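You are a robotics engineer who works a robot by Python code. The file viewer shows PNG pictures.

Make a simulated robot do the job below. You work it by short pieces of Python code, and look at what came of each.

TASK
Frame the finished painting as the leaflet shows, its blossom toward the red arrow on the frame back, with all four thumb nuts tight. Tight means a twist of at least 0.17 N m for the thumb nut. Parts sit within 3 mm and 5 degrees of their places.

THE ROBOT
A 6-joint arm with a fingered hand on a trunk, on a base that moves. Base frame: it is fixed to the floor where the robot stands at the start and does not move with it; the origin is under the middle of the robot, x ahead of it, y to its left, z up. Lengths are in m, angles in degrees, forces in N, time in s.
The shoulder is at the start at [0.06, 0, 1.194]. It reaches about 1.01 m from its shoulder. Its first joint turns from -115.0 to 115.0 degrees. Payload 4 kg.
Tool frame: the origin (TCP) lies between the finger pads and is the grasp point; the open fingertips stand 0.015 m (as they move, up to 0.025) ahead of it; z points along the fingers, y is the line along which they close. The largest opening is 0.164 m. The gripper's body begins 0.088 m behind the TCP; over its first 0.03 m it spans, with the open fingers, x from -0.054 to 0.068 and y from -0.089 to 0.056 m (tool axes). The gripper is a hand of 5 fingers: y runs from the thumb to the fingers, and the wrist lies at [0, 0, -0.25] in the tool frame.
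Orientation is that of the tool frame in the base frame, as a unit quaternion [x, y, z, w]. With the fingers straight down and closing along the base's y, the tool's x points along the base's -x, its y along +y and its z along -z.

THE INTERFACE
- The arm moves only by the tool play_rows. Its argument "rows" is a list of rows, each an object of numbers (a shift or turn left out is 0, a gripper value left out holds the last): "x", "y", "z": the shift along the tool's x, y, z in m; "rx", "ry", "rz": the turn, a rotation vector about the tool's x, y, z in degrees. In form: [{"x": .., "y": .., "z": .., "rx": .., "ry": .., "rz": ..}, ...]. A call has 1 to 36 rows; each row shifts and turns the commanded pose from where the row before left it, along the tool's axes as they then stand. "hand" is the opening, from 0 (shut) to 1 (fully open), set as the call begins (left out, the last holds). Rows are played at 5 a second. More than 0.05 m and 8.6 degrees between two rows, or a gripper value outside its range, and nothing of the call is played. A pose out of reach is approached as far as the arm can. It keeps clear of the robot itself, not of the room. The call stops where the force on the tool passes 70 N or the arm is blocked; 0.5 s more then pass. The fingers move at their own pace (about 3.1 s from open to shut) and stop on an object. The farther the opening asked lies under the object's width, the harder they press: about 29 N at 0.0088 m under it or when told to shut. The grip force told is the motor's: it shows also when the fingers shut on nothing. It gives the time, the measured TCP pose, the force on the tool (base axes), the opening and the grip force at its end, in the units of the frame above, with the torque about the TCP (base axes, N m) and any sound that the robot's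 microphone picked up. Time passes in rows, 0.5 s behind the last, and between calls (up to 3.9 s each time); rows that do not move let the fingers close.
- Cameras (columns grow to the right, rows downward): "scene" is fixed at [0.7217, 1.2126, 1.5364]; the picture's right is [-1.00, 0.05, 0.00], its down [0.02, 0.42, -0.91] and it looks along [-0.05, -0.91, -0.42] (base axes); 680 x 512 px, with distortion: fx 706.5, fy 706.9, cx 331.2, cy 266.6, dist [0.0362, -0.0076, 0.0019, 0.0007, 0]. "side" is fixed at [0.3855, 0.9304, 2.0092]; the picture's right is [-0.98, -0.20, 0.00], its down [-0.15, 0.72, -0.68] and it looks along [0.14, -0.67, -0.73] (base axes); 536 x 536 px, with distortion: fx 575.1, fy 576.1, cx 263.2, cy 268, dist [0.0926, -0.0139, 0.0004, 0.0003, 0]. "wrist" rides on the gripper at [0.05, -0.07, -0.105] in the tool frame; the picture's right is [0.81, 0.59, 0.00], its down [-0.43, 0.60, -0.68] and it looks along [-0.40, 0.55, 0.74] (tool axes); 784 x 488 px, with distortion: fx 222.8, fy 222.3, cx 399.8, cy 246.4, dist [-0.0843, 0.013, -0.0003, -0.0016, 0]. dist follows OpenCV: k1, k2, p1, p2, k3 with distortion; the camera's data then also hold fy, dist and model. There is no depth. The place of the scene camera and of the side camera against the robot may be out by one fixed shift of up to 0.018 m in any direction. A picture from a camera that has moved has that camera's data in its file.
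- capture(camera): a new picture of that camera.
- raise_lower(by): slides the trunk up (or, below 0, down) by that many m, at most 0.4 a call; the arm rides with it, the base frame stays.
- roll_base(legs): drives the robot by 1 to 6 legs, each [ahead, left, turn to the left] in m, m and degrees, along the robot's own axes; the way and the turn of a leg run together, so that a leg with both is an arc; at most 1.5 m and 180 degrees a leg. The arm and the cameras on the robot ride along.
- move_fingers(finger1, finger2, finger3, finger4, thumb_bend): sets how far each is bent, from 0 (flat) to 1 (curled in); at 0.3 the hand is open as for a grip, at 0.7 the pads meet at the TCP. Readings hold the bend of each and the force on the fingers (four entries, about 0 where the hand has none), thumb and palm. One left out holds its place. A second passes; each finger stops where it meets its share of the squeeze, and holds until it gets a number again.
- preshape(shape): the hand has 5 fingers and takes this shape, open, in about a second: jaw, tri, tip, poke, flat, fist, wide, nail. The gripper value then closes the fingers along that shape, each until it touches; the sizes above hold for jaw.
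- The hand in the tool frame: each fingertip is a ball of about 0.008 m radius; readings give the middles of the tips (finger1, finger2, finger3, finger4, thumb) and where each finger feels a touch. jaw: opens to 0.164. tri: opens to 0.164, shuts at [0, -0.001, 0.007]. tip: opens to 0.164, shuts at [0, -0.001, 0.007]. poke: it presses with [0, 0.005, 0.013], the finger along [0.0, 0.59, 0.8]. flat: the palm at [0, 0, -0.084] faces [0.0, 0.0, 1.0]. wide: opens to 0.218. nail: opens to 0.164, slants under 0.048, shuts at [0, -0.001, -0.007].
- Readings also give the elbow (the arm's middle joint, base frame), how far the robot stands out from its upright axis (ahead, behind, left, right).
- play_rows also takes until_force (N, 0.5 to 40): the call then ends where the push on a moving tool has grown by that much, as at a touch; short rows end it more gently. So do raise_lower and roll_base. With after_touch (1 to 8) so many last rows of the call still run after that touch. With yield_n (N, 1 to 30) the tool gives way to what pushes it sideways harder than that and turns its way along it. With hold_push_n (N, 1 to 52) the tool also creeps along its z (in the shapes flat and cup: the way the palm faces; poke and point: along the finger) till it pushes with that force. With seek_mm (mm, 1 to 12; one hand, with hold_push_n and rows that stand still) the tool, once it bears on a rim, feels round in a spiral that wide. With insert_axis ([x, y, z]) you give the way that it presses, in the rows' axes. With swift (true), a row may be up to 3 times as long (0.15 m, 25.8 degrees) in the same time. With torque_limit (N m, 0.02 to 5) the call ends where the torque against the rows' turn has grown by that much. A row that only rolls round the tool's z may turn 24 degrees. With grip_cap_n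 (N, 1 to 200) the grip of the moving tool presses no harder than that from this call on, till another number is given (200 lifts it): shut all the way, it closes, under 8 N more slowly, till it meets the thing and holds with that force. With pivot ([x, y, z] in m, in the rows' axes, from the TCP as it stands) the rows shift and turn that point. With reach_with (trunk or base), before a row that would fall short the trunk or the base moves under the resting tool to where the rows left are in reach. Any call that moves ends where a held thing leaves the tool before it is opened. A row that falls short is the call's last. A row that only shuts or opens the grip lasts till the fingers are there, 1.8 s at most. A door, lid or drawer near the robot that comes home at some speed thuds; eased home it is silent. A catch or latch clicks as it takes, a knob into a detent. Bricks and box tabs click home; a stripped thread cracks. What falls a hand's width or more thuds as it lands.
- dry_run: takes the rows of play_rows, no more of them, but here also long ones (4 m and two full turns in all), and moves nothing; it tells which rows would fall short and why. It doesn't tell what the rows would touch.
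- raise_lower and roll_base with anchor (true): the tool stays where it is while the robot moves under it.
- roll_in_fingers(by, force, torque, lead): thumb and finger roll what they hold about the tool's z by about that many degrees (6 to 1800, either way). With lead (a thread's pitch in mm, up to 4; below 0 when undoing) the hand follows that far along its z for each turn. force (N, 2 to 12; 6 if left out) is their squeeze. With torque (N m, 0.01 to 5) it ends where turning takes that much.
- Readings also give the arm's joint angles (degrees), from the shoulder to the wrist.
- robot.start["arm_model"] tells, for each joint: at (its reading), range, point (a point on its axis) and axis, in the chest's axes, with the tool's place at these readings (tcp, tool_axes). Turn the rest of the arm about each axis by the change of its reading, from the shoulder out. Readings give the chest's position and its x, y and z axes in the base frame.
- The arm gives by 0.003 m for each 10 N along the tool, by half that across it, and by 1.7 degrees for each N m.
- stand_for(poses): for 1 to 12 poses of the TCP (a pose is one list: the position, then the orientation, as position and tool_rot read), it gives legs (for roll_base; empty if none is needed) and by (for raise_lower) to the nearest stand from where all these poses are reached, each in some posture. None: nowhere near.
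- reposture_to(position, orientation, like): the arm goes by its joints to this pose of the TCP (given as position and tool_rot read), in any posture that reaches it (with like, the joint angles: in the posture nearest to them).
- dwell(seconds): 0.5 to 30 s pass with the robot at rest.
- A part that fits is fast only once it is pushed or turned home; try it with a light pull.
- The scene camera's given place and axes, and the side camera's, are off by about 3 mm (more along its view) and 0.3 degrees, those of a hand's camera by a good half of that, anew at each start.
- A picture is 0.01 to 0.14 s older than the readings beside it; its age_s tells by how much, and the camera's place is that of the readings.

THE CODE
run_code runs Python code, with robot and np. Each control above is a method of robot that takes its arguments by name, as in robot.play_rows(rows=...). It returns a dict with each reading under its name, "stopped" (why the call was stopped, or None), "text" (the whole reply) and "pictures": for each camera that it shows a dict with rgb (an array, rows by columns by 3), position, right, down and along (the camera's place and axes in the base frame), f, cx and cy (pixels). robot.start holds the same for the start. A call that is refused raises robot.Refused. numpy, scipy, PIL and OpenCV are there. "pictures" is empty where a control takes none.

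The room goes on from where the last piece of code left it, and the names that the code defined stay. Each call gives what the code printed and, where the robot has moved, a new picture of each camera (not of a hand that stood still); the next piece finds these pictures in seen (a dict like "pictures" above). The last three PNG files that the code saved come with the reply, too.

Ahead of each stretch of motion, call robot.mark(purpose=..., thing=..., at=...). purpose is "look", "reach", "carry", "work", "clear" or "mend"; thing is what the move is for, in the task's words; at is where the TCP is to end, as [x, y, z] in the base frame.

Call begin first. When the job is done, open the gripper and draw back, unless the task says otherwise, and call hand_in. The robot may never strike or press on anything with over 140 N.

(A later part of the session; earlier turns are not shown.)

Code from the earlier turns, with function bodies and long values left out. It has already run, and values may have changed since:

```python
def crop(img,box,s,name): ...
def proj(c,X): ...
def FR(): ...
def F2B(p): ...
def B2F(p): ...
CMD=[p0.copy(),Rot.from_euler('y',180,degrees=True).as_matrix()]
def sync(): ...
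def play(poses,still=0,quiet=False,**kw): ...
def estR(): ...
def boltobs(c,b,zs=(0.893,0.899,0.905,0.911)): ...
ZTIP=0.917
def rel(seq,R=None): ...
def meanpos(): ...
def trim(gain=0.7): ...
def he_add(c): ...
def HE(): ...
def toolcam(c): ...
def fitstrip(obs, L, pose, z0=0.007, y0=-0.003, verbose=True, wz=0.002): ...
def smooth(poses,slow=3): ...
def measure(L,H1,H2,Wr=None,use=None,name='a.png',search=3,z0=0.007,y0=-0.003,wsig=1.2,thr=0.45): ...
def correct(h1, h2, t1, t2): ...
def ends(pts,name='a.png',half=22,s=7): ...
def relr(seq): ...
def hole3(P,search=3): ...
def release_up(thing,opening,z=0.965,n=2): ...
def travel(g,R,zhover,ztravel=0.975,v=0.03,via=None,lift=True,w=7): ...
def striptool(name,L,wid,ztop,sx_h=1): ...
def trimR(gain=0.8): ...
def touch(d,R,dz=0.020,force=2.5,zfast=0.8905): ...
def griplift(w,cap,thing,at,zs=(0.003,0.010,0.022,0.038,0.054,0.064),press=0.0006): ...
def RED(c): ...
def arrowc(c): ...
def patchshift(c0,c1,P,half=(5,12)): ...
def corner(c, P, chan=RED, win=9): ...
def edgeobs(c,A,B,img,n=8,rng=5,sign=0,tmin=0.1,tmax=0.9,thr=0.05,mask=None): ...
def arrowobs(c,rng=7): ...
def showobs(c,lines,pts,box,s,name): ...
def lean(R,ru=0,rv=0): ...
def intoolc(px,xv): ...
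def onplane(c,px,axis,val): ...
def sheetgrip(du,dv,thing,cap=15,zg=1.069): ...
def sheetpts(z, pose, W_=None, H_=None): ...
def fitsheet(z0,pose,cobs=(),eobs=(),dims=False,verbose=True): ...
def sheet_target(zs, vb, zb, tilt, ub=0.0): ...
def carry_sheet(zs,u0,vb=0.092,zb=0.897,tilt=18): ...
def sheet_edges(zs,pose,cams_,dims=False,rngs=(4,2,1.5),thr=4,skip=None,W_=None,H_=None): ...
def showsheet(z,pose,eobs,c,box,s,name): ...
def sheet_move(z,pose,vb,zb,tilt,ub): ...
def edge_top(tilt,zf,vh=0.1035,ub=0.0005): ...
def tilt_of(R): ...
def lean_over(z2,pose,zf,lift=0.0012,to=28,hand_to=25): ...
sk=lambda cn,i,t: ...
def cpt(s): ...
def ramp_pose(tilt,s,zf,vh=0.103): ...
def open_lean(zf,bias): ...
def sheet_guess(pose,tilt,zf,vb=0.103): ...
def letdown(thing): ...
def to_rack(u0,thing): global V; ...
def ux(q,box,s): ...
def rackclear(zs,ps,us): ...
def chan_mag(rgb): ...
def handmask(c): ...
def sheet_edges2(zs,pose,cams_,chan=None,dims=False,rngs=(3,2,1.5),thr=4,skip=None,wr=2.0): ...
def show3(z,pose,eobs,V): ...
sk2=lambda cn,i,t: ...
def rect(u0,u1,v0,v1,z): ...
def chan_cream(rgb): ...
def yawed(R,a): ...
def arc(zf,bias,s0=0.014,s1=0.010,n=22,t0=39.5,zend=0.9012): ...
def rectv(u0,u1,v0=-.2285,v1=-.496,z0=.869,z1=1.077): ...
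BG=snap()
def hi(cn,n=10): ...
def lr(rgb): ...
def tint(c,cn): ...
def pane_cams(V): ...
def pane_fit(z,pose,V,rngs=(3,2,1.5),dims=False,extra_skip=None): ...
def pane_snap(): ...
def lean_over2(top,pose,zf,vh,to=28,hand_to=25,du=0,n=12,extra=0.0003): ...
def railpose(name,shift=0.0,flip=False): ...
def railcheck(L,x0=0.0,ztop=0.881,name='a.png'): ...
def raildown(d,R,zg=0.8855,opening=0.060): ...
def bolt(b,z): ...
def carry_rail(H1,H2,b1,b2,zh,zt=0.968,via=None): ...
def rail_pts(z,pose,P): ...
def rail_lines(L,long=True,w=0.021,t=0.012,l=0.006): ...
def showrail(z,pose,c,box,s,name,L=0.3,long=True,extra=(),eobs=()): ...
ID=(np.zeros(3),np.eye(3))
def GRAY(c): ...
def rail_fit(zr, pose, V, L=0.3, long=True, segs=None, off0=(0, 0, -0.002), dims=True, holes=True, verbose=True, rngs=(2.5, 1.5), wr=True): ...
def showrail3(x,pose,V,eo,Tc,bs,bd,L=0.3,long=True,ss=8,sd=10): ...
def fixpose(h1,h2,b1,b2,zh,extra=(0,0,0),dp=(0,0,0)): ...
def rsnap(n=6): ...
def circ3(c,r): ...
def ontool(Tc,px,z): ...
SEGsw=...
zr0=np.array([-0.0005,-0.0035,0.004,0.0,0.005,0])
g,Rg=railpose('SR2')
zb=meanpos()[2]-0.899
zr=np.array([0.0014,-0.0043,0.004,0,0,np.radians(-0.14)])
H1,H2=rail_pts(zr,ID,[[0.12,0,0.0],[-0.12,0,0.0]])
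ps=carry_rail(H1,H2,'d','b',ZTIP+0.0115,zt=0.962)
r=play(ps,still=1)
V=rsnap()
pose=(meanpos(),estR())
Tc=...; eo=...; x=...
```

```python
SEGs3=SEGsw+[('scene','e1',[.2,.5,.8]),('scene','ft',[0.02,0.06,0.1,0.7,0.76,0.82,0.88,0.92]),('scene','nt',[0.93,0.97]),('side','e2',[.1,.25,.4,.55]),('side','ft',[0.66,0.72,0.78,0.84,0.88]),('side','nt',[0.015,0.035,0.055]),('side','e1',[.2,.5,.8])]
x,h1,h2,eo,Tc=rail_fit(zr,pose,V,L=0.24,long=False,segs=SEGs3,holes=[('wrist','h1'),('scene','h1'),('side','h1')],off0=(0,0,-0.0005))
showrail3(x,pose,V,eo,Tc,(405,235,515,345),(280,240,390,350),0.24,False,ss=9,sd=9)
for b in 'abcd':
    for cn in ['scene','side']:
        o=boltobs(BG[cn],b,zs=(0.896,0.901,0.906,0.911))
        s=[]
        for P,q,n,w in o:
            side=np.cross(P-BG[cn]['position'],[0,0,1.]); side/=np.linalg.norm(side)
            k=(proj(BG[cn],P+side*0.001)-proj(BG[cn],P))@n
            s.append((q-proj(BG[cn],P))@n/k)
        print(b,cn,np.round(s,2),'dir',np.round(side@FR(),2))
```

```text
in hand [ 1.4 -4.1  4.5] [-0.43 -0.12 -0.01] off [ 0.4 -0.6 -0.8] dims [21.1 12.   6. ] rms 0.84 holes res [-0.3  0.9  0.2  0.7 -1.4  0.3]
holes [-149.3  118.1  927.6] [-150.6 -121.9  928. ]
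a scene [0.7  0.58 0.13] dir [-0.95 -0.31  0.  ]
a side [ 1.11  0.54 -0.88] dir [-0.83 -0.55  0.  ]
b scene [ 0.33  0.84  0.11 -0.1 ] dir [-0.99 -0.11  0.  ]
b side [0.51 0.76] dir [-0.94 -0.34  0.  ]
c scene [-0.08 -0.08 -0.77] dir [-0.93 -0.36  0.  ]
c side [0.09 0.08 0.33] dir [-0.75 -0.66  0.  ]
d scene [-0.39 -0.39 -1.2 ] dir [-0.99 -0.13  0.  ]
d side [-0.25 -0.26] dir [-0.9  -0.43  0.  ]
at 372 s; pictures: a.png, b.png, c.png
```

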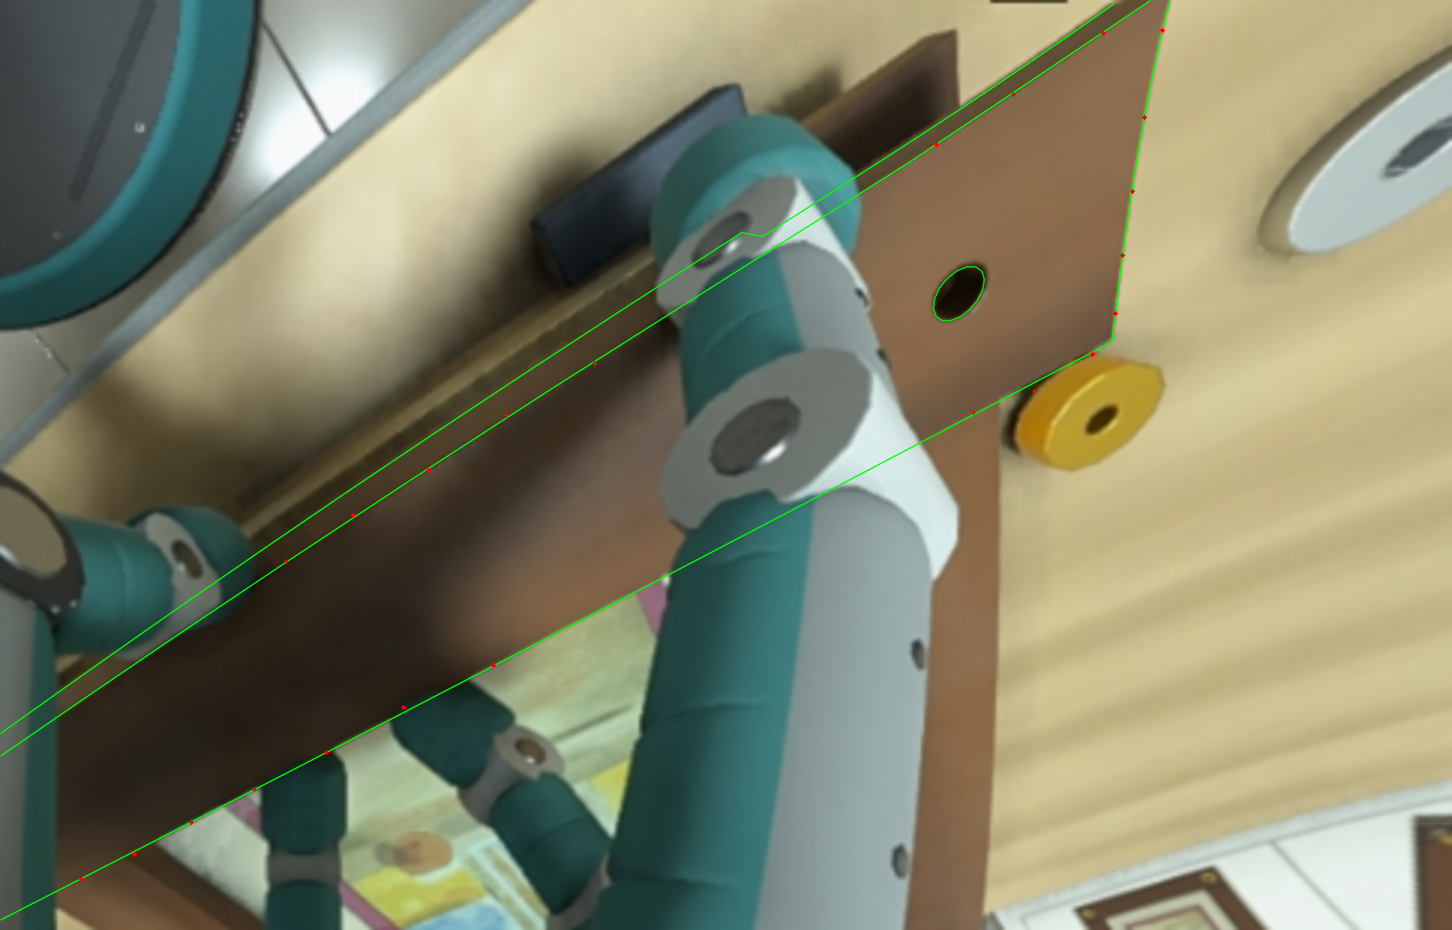

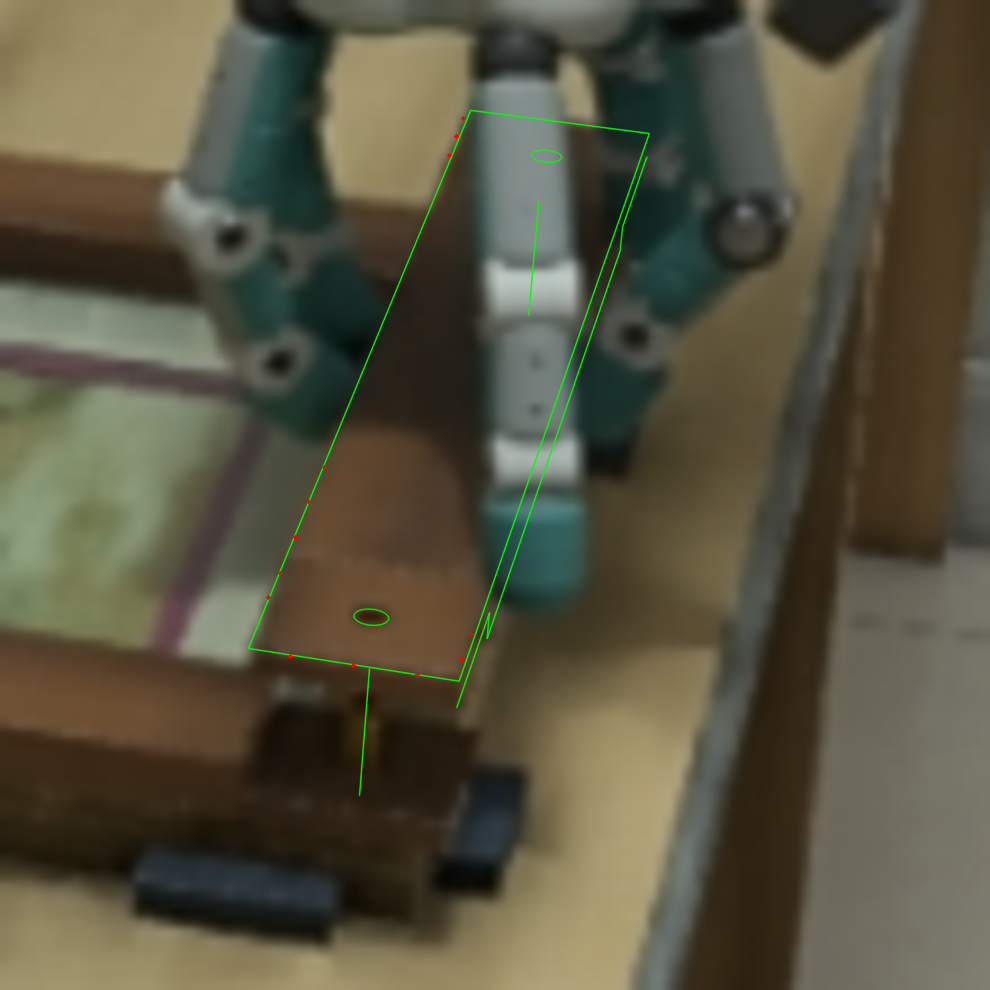

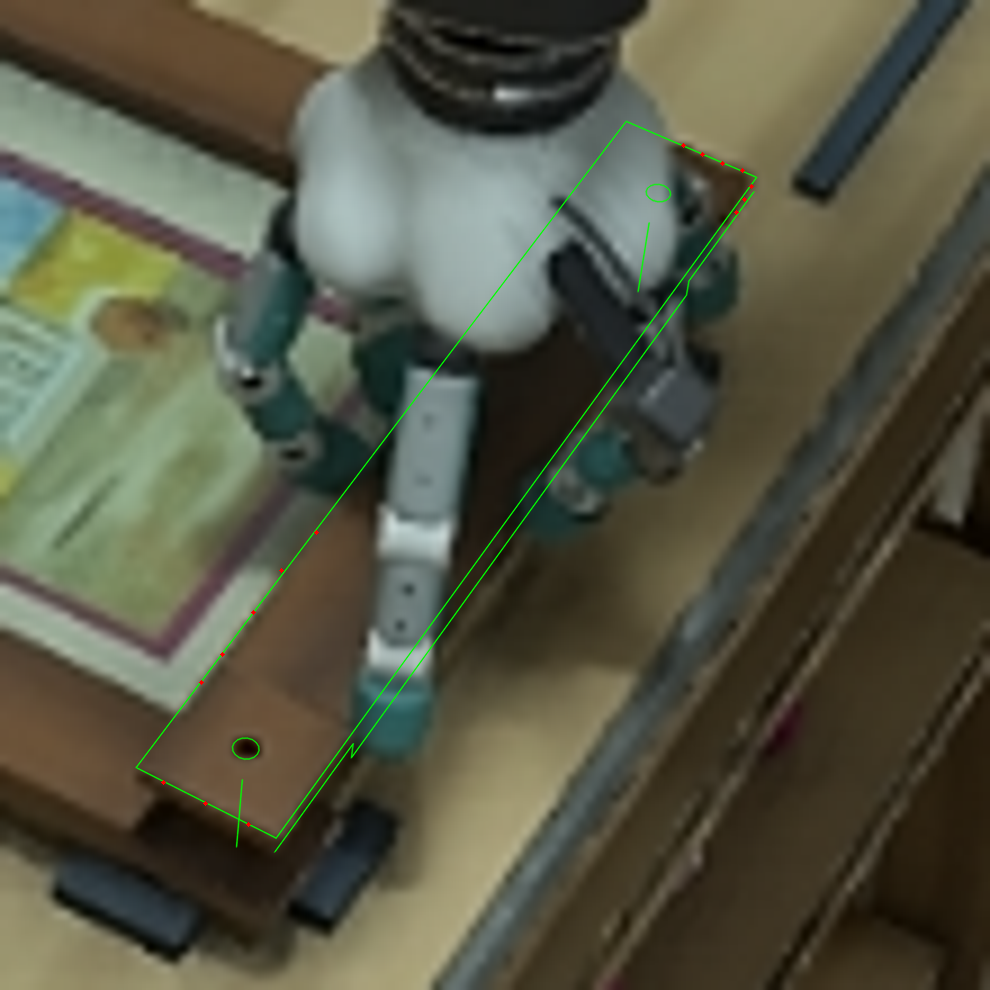

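```python
r=play(relr([(0,0.6,-0.7,0,0,0.05),(0,1.0,-2,0,0,0.1),(0,1.0,-3.5,0,0,0.1),(0,1.0,-5,0,0,0.1),(0,1.0,-7,0,0,0.1),(0,1.0,-9,0,0,0.1),(0,1.0,-11,0,0,0.1),(0,1.0,-13,0,0,0.1)]),still=2,until_force=4)
V=rsnap(); he_add(V['wrist']); pose=(meanpos(),estR()); CMD[0]=meanpos(); CMD[1]=estR()
x,h1,h2,eo,Tc=rail_fit(zr,pose,V,L=0.24,long=False,segs=SEGs3,holes=[],off0=(0,0,-0.0005))
crop(V['wrist']['rgb'],(560,20,740,160),6,'a.png')
crop(V['scene']['rgb'],(405,235,515,345),9,'b.png')
```

```text
t 373.8 stop None | F-frame [-145.7   -2.   919.6] yaw -0.33 z [-0.0039 -0.0021 -1.    ] | err [ 0.4 -0.5 -0.3] [-0.14  0.08 -0.14] 
   f [0.4 1.4 1.2] tq [-0.049 -0.04  -0.03 ] w 0.0441 g 16.0 ff [1.7, 9.3, 10.7, 1.8, 16.3, 0.1] q [3.0, 42.8, 0.0, 129.3, 0.4, 8.1, 17.4]
   > mean force: [-0.15, 1.3, 1.37]
   > touch: [[0.0914, -0.0258, 0.0021], [0.0154, 0.0163, 0.006], [-0.0156, 0.0174, 0.0065], [-0.0901, -0.0253, 0.0012], [0.0001, -0.0251, 0.0059]]
   > joints allow a turn about the tool's z of: [160.0, -190.0]
in hand [ 1.8 -3.9  4.7] [-0.28 -0.27 -0.09] off [ 0.3 -0.4  0.3] dims [21. 12.  6.] rms 0.63 holes res []
holes [-149.1  119.3  914.7] [-149.9 -120.7  916.2]
at 374 s; pictures: scene, wrist, side, a.png, b.png
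```

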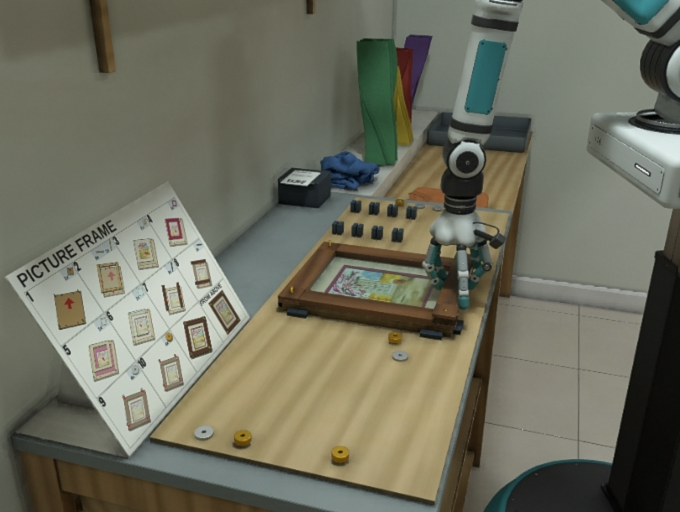

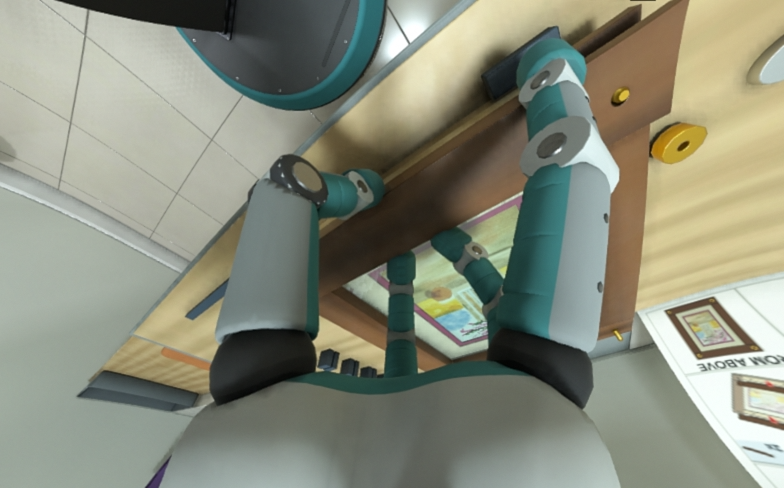

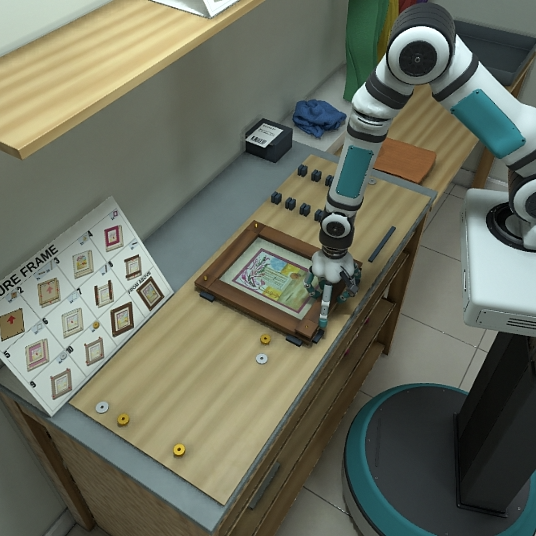

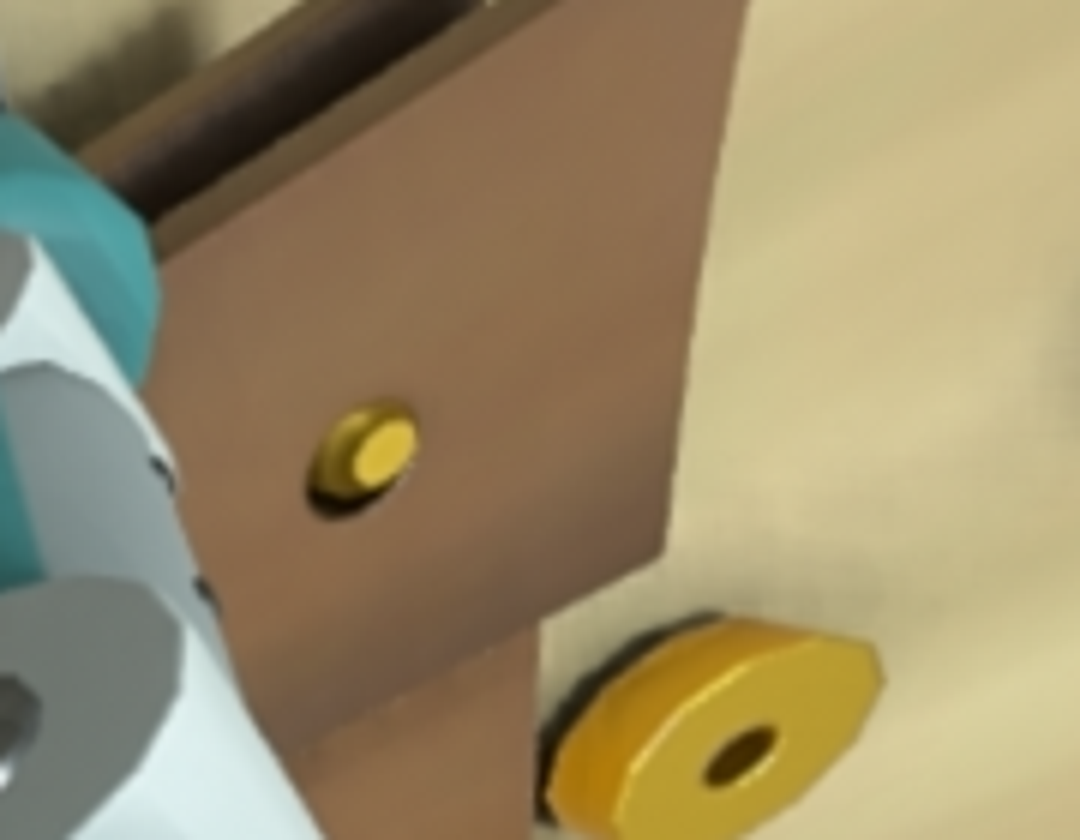

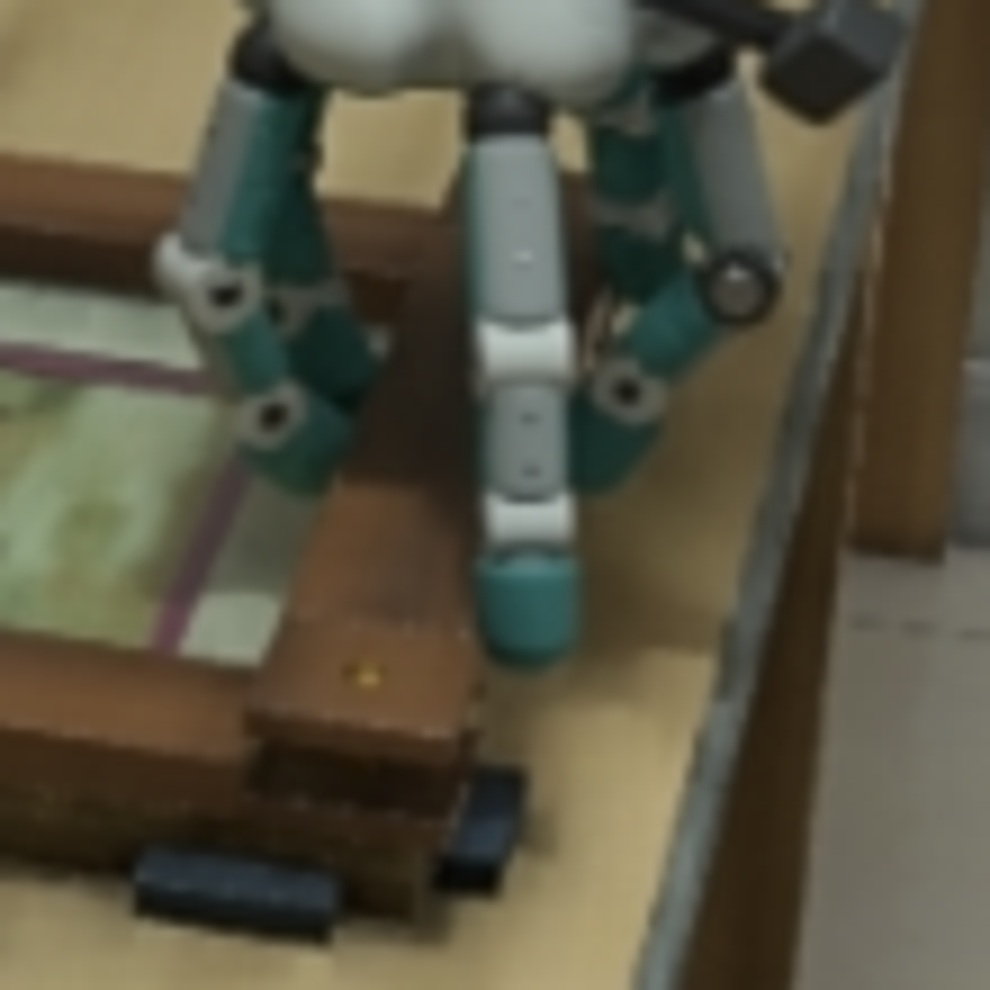

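```python
r=play(rel([(-0.3,0.4,0),(-0.55,0.8,-0.3),(-0.6,0.85,-1.5),(-0.6,0.85,-3),(-0.6,0.85,-4.5),(-0.6,0.85,-6),(-0.6,0.85,-8),(-0.6,0.85,-10),(-0.6,0.85,-12),(-0.6,0.85,-13.5),(-0.6,0.85,-15),(-0.6,0.85,-16.5),(-0.6,0.85,-18)]),until_force=4)
V=rsnap(); he_add(V['wrist']); pose=(meanpos(),estR()); CMD[0]=meanpos(); CMD[1]=estR()
x,h1,h2,eo,Tc=rail_fit(zr,pose,V,L=0.24,long=False,segs=SEGs3,holes=[],off0=(0,0,-0.0005))
crop(V['wrist']['rgb'],(560,20,740,160),6,'a.png')
crop(V['scene']['rgb'],(405,235,515,345),9,'b.png')
```

```text
t 376.3 stop stopped in row 10: the force on the tool changed by as much as was asked; the commanded pose now lies on the row's line, as far along as the tool got | F-frame [-145.6   -0.9  910.7] yaw -0.42 z [-0.0049  0.0034 -1.    ] | err [0.8 0.3 8.9] [ 0.29  0.04 -0.14] 
   f [-1.2 -0.   0.2] tq [ 0.154  0.016 -0.03 ] w 0.0447 g 15.7 ff [1.8, 10.3, 10.3, 1.6, 17.8, 0.0] q [3.0, 44.4, 0.0, 128.6, 2.7, 7.0, 15.2]
   > touch: [[0.091, -0.0247, 0.0002], [0.0172, 0.0165, 0.0057], [-0.0159, 0.0169, 0.0059], [-0.0901, -0.0252, 0.0048], [0.0005, -0.0245, 0.0057]]
   > joints allow a turn about the tool's z of: [160.0, -190.0]
   > stopped in row 10: the force on the tool changed by as much as was asked; the commanded pose now lies on the row's line, as far along as the tool got
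in hand [ 2.5 -4.   4.9] [-0.8   1.22  0.32] off [-1.1  0.1  1.4] dims [21. 12.  6.] rms 1.17 holes res []
holes [-149.1  121.7  910.5] [-152.  -118.2  904.4]
at 376 s; pictures: scene, wrist, side, a.png, b.png
```

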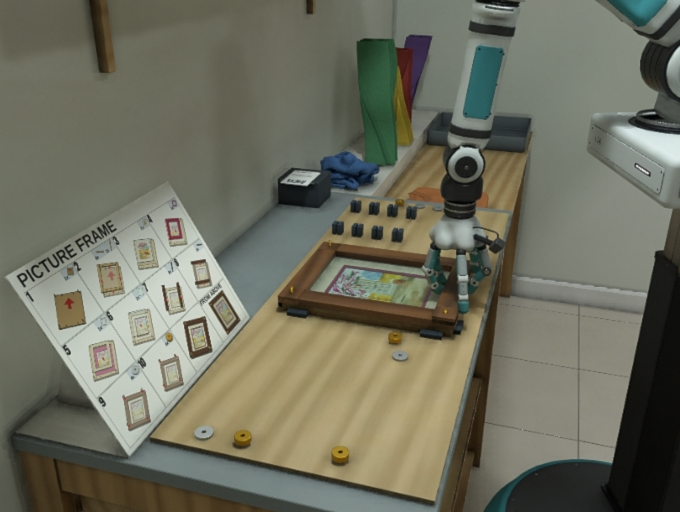

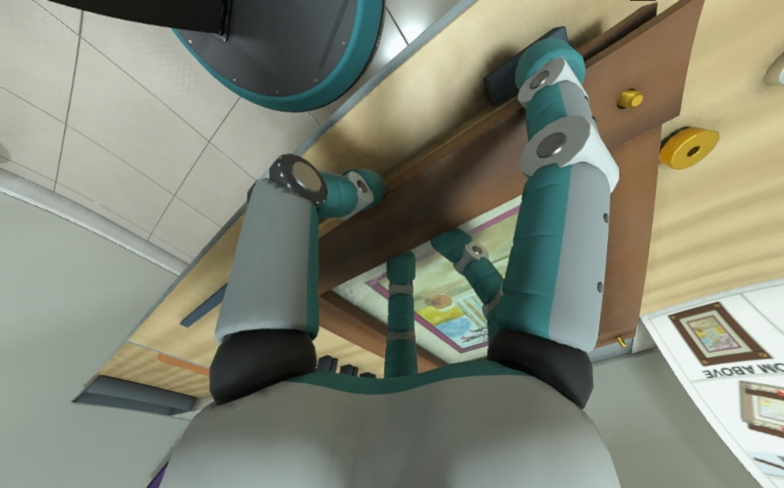

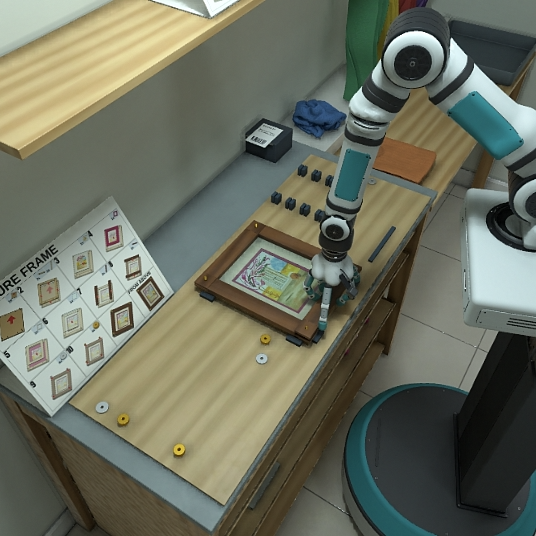

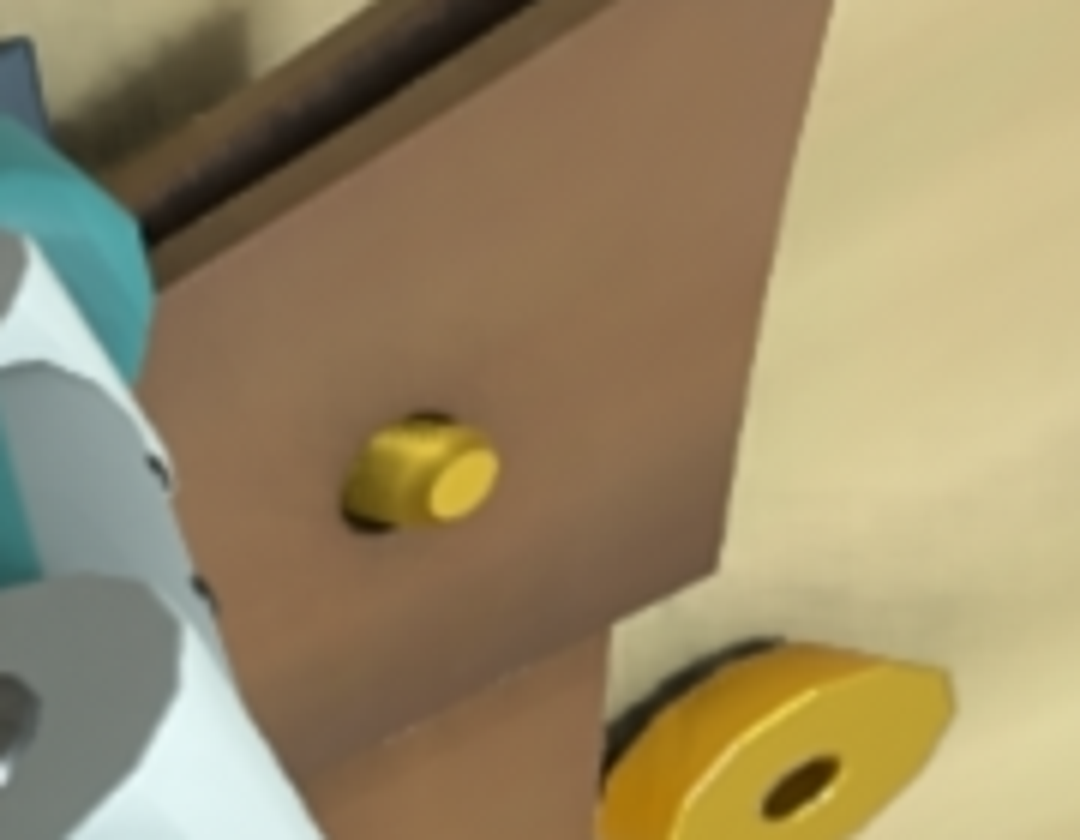

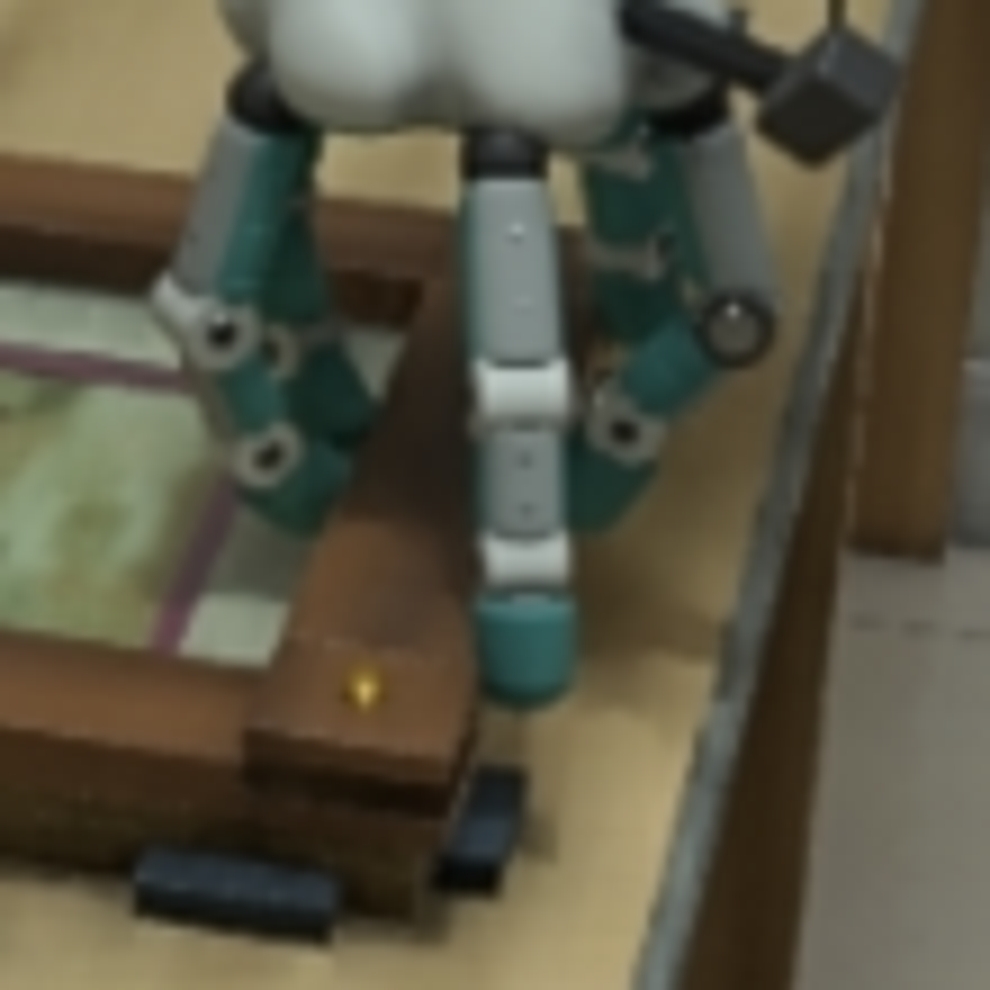

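```python
zr2=zr.copy(); zr2[4]=np.radians(1.8); zr2[2]=0.0045
for it in range(2):
    x,h1,h2,eo,Tc=rail_fit(zr2,pose,V,L=0.24,long=False,segs=SEGs3,holes=[],off0=(0,0,0.0002),rngs=(2.5,1.5,1.2)); zr2=x[:6].copy()
showrail3(x,pose,V,eo,Tc,(405,235,515,345),(280,240,390,350),0.24,False,ss=9,sd=9)
tip=ux((462,485),(560,20,740,160),6)
Hc=rail_pts(x,ID,[[0.12,0,0]])[0]; print('hole',np.round(Hc*1000,2))
for h in (0.005,0.006,0.007,0.008): print(h,np.round((ontool(Tc,tip,Hc[2]-h)-Hc)*1000,2))
```

```text
in hand [ 2.1 -4.4  4.4] [-0.64  1.29  0.41] off [-0.9 -0.1  0.6] dims [21. 12.  6.] rms 0.99 holes res []
holes [-149.2  121.1  910.2] [-152.4 -118.8  903.8]
in hand [ 2.2 -4.5  4.3] [-0.8   1.24  0.46] off [-0.9 -0.   0.6] dims [21. 12.  6.] rms 1.02 holes res []
holes [-149.1  121.2  910.2] [-152.6 -118.7  904.1]
hole [122.15  -3.55   1.73]
0.005 [ 0.38 -0.07 -5.  ]
0.006 [-0.35 -0.72 -6.  ]
0.007 [-1.08 -1.38 -7.  ]
0.008 [-1.81 -2.04 -8.  ]
at 376 s; pictures: a.png, b.png, c.png
```

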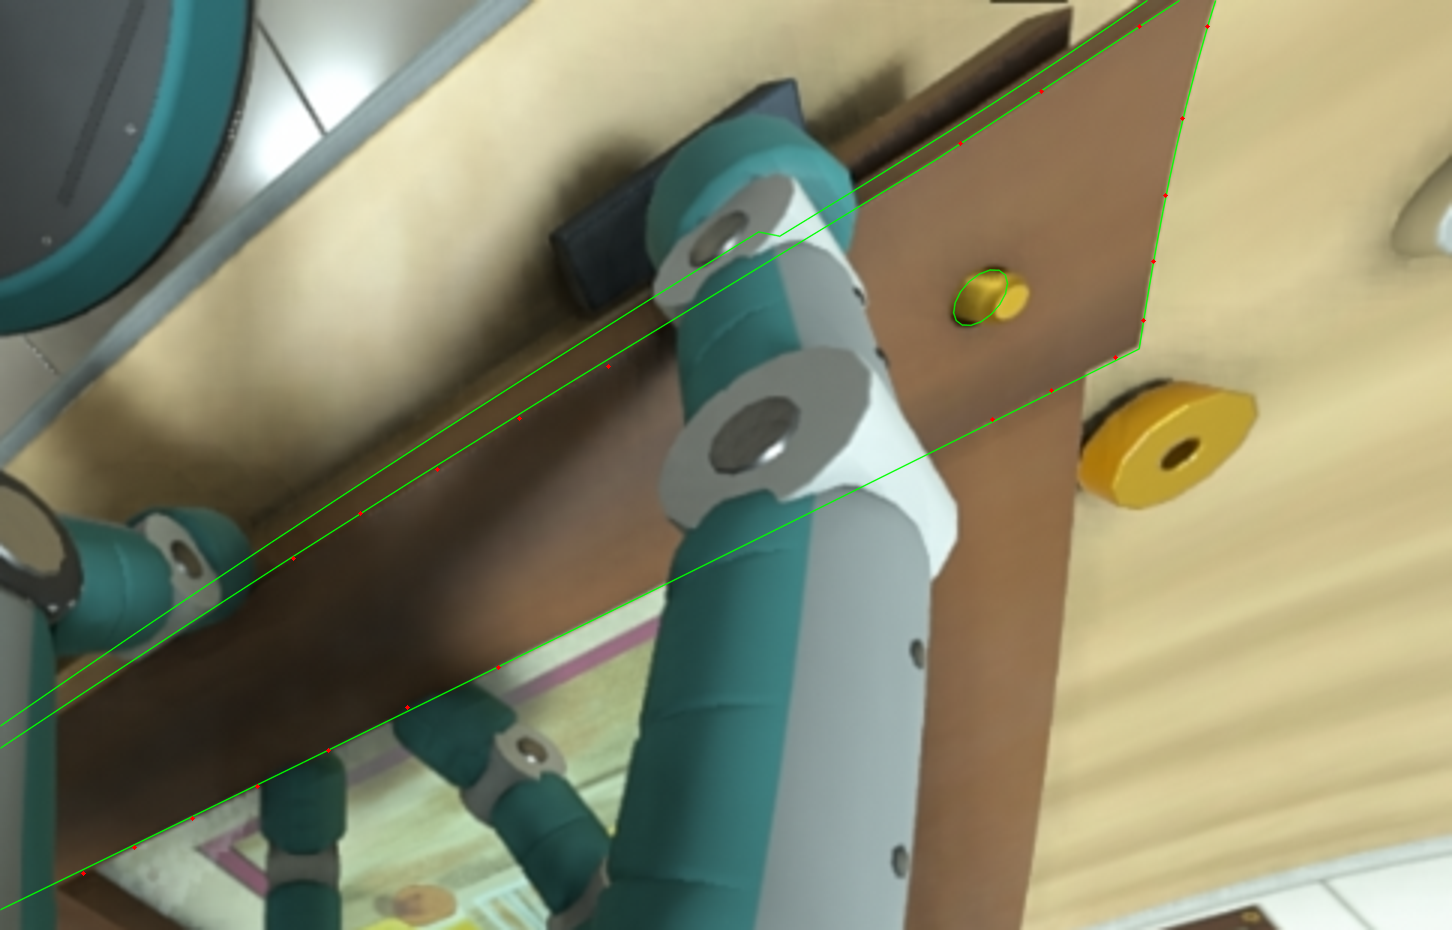

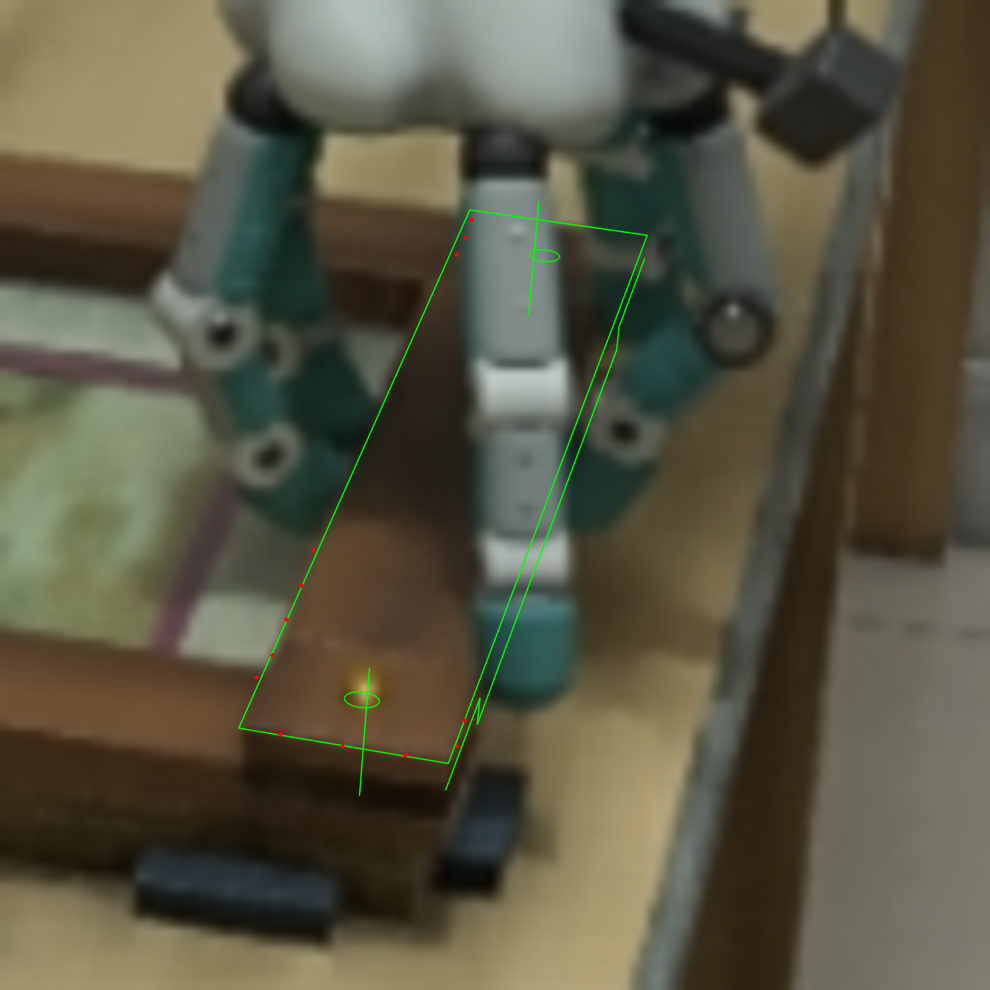

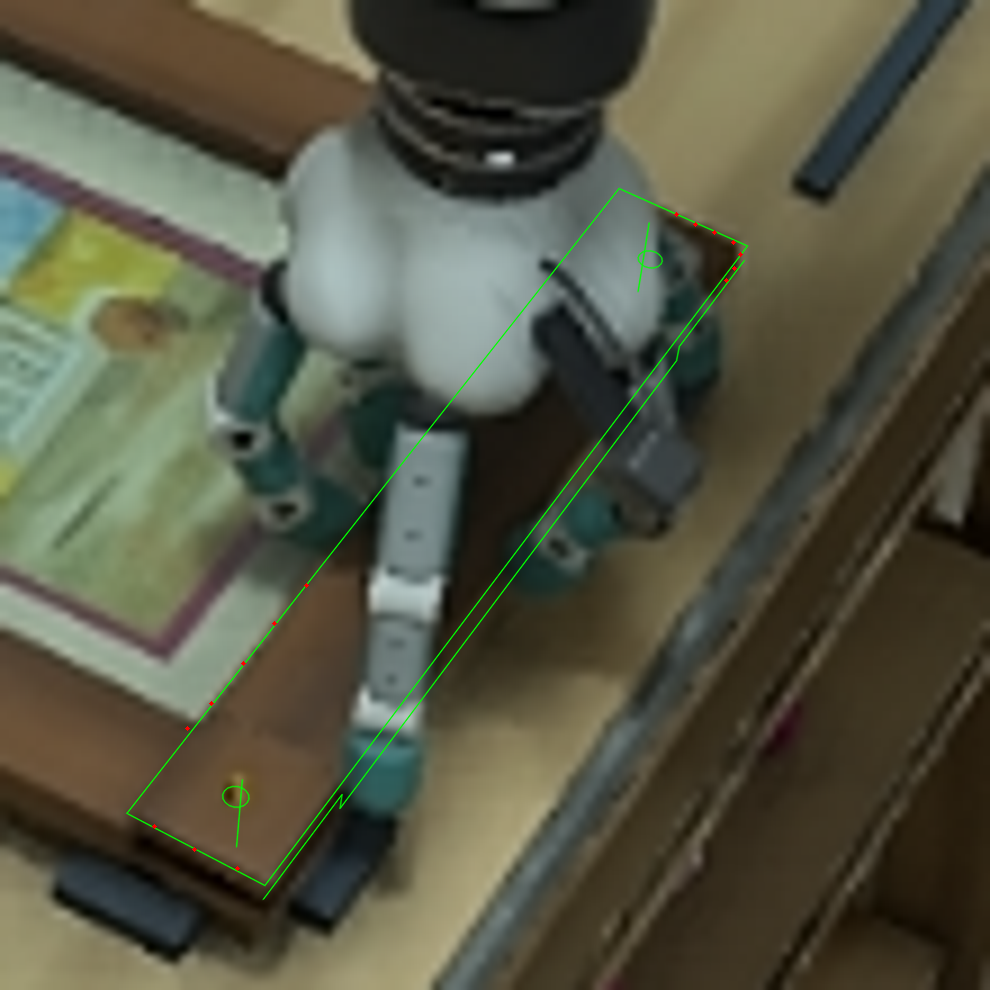

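```python
r=play(relr([(-0.17*i,-0.08*i,0,0,0,0.05*i) for i in range(1,6)]),still=7,hold_push_n=2); sync()
V=rsnap(); he_add(V['wrist']); pose=(meanpos(),estR()); CMD[0]=meanpos(); CMD[1]=estR()
crop(V['wrist']['rgb'],(560,20,740,160),6,'a.png')
crop(V['scene']['rgb'],(405,235,515,345),9,'b.png')
```

```text
t 378.8 stop None | F-frame [-146.6   -1.9  906.5] yaw -0.01 z [-0.0001 -0.0072 -1.    ] | err [-0.3 -0.6 -4.3] [-0.65 -0.21  0.11] 
   f [ 0.   0.5 -0.6] tq [-0.101 -0.017 -0.09 ] w 0.0447 g 15.7 ff [1.5, 10.1, 10.7, 1.7, 17.5, 0.0] q [2.6, 45.0, 0.0, 128.5, -2.7, 6.6, 20.6]
   > mean force: [0.39, -0.35, -0.32]
   > touch: [[0.0894, -0.0235, 0.0013], [0.0177, 0.017, 0.0057], [-0.0161, 0.0171, 0.0057], [-0.0902, -0.0244, 0.0042], [0.0008, -0.0237, 0.0057]]
   > joints allow a turn about the tool's z of: [160.0, -190.0]
at 379 s; pictures: scene, wrist, side, a.png, b.png
```

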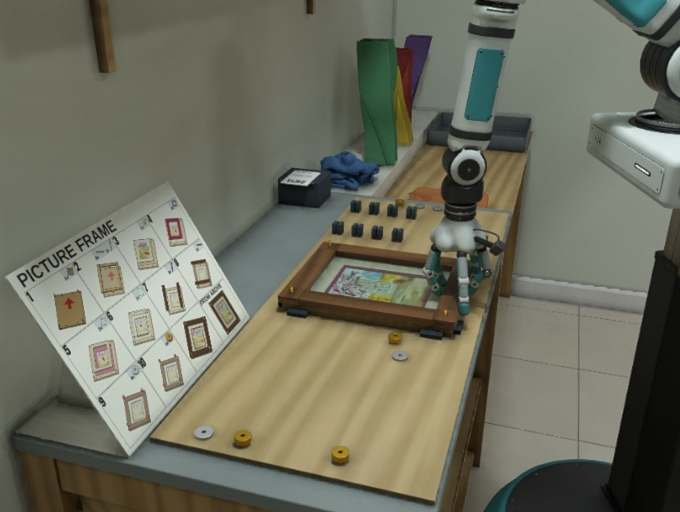

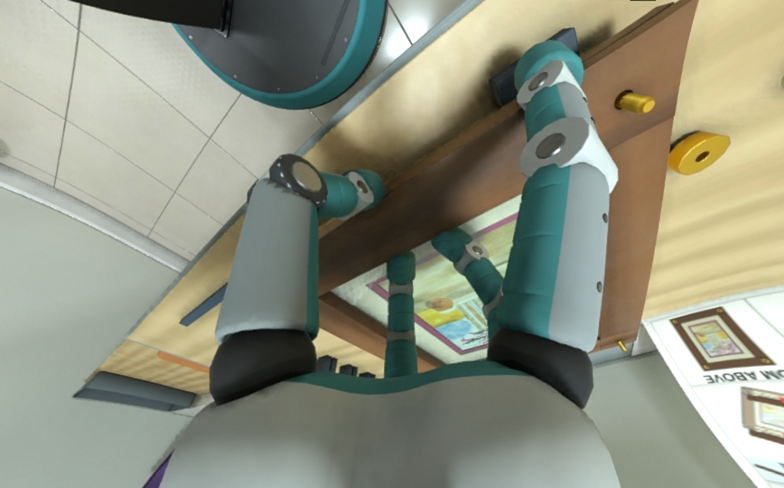

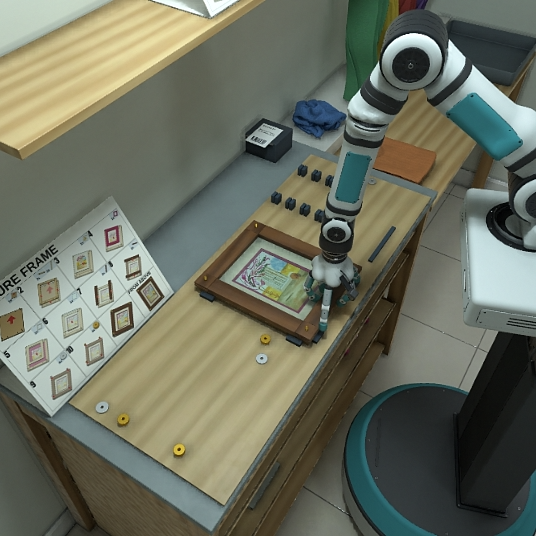

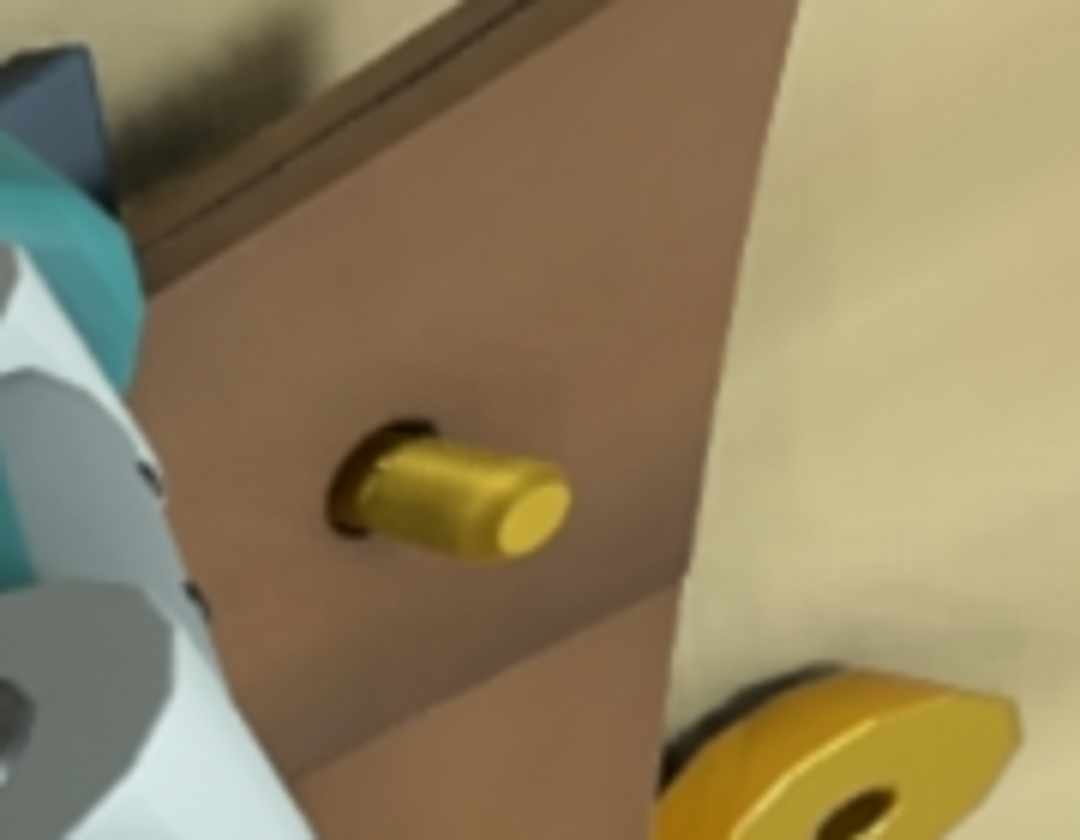

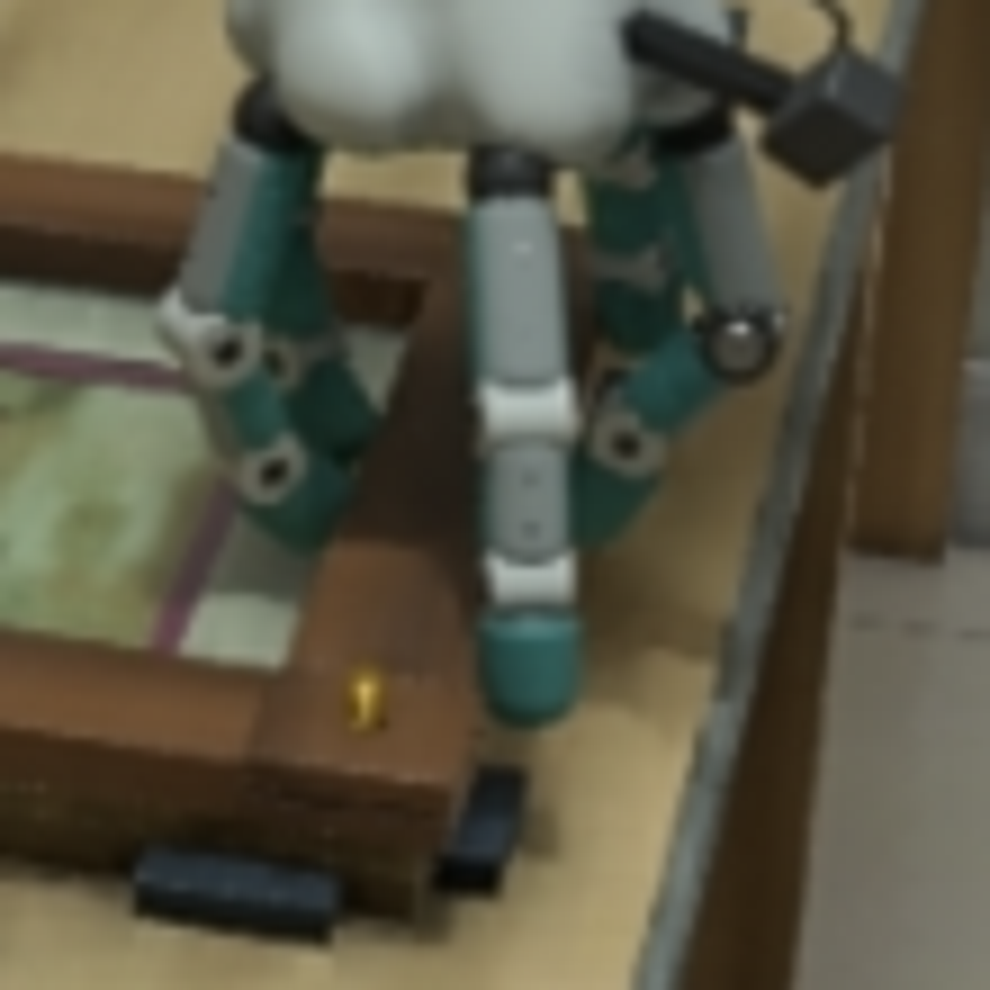

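```python
r=play(rel([(0,0,-z) for z in (0.8,1.6,2.4,3.2,4.0,4.8)]),until_force=6)
V=rsnap(); CMD[0]=meanpos(); CMD[1]=estR()
crop(V['wrist']['rgb'],(560,20,740,160),6,'a.png')
crop(V['side']['rgb'],(280,240,390,350),9,'b.png')
```

```text
t 380.3 stop stopped in row 5: the force on the tool changed by as much as was asked; the commanded pose now lies on the row's line, as far along as the tool got | F-frame [-147.1   -1.9  906.9] yaw 0.08 z [-0.0039 -0.0022 -1.    ] | err [-0.4 -0.1  4.8] [0.27 0.19 0.07] 
   f [0.4 0.5 1.2] tq [-0.099 -0.048 -0.02 ] w 0.0448 g 16.0 ff [1.6, 10.0, 11.2, 1.7, 17.9, 0.0] q [2.9, 45.1, 0.0, 128.4, 0.1, 6.6, 17.5]
   > touch: [[0.0891, -0.0239, 0.0017], [0.0166, 0.0167, 0.0065], [-0.0153, 0.017, 0.0066], [-0.0903, -0.0255, 0.003], [0.0003, -0.0249, 0.0062]]
   > joints allow a turn about the tool's z of: [160.0, -190.0]
   > stopped in row 5: the force on the tool changed by as much as was asked; the commanded pose now lies on the row's line, as far along as the tool got
at 380 s; pictures: scene, wrist, side, a.png, b.png
```

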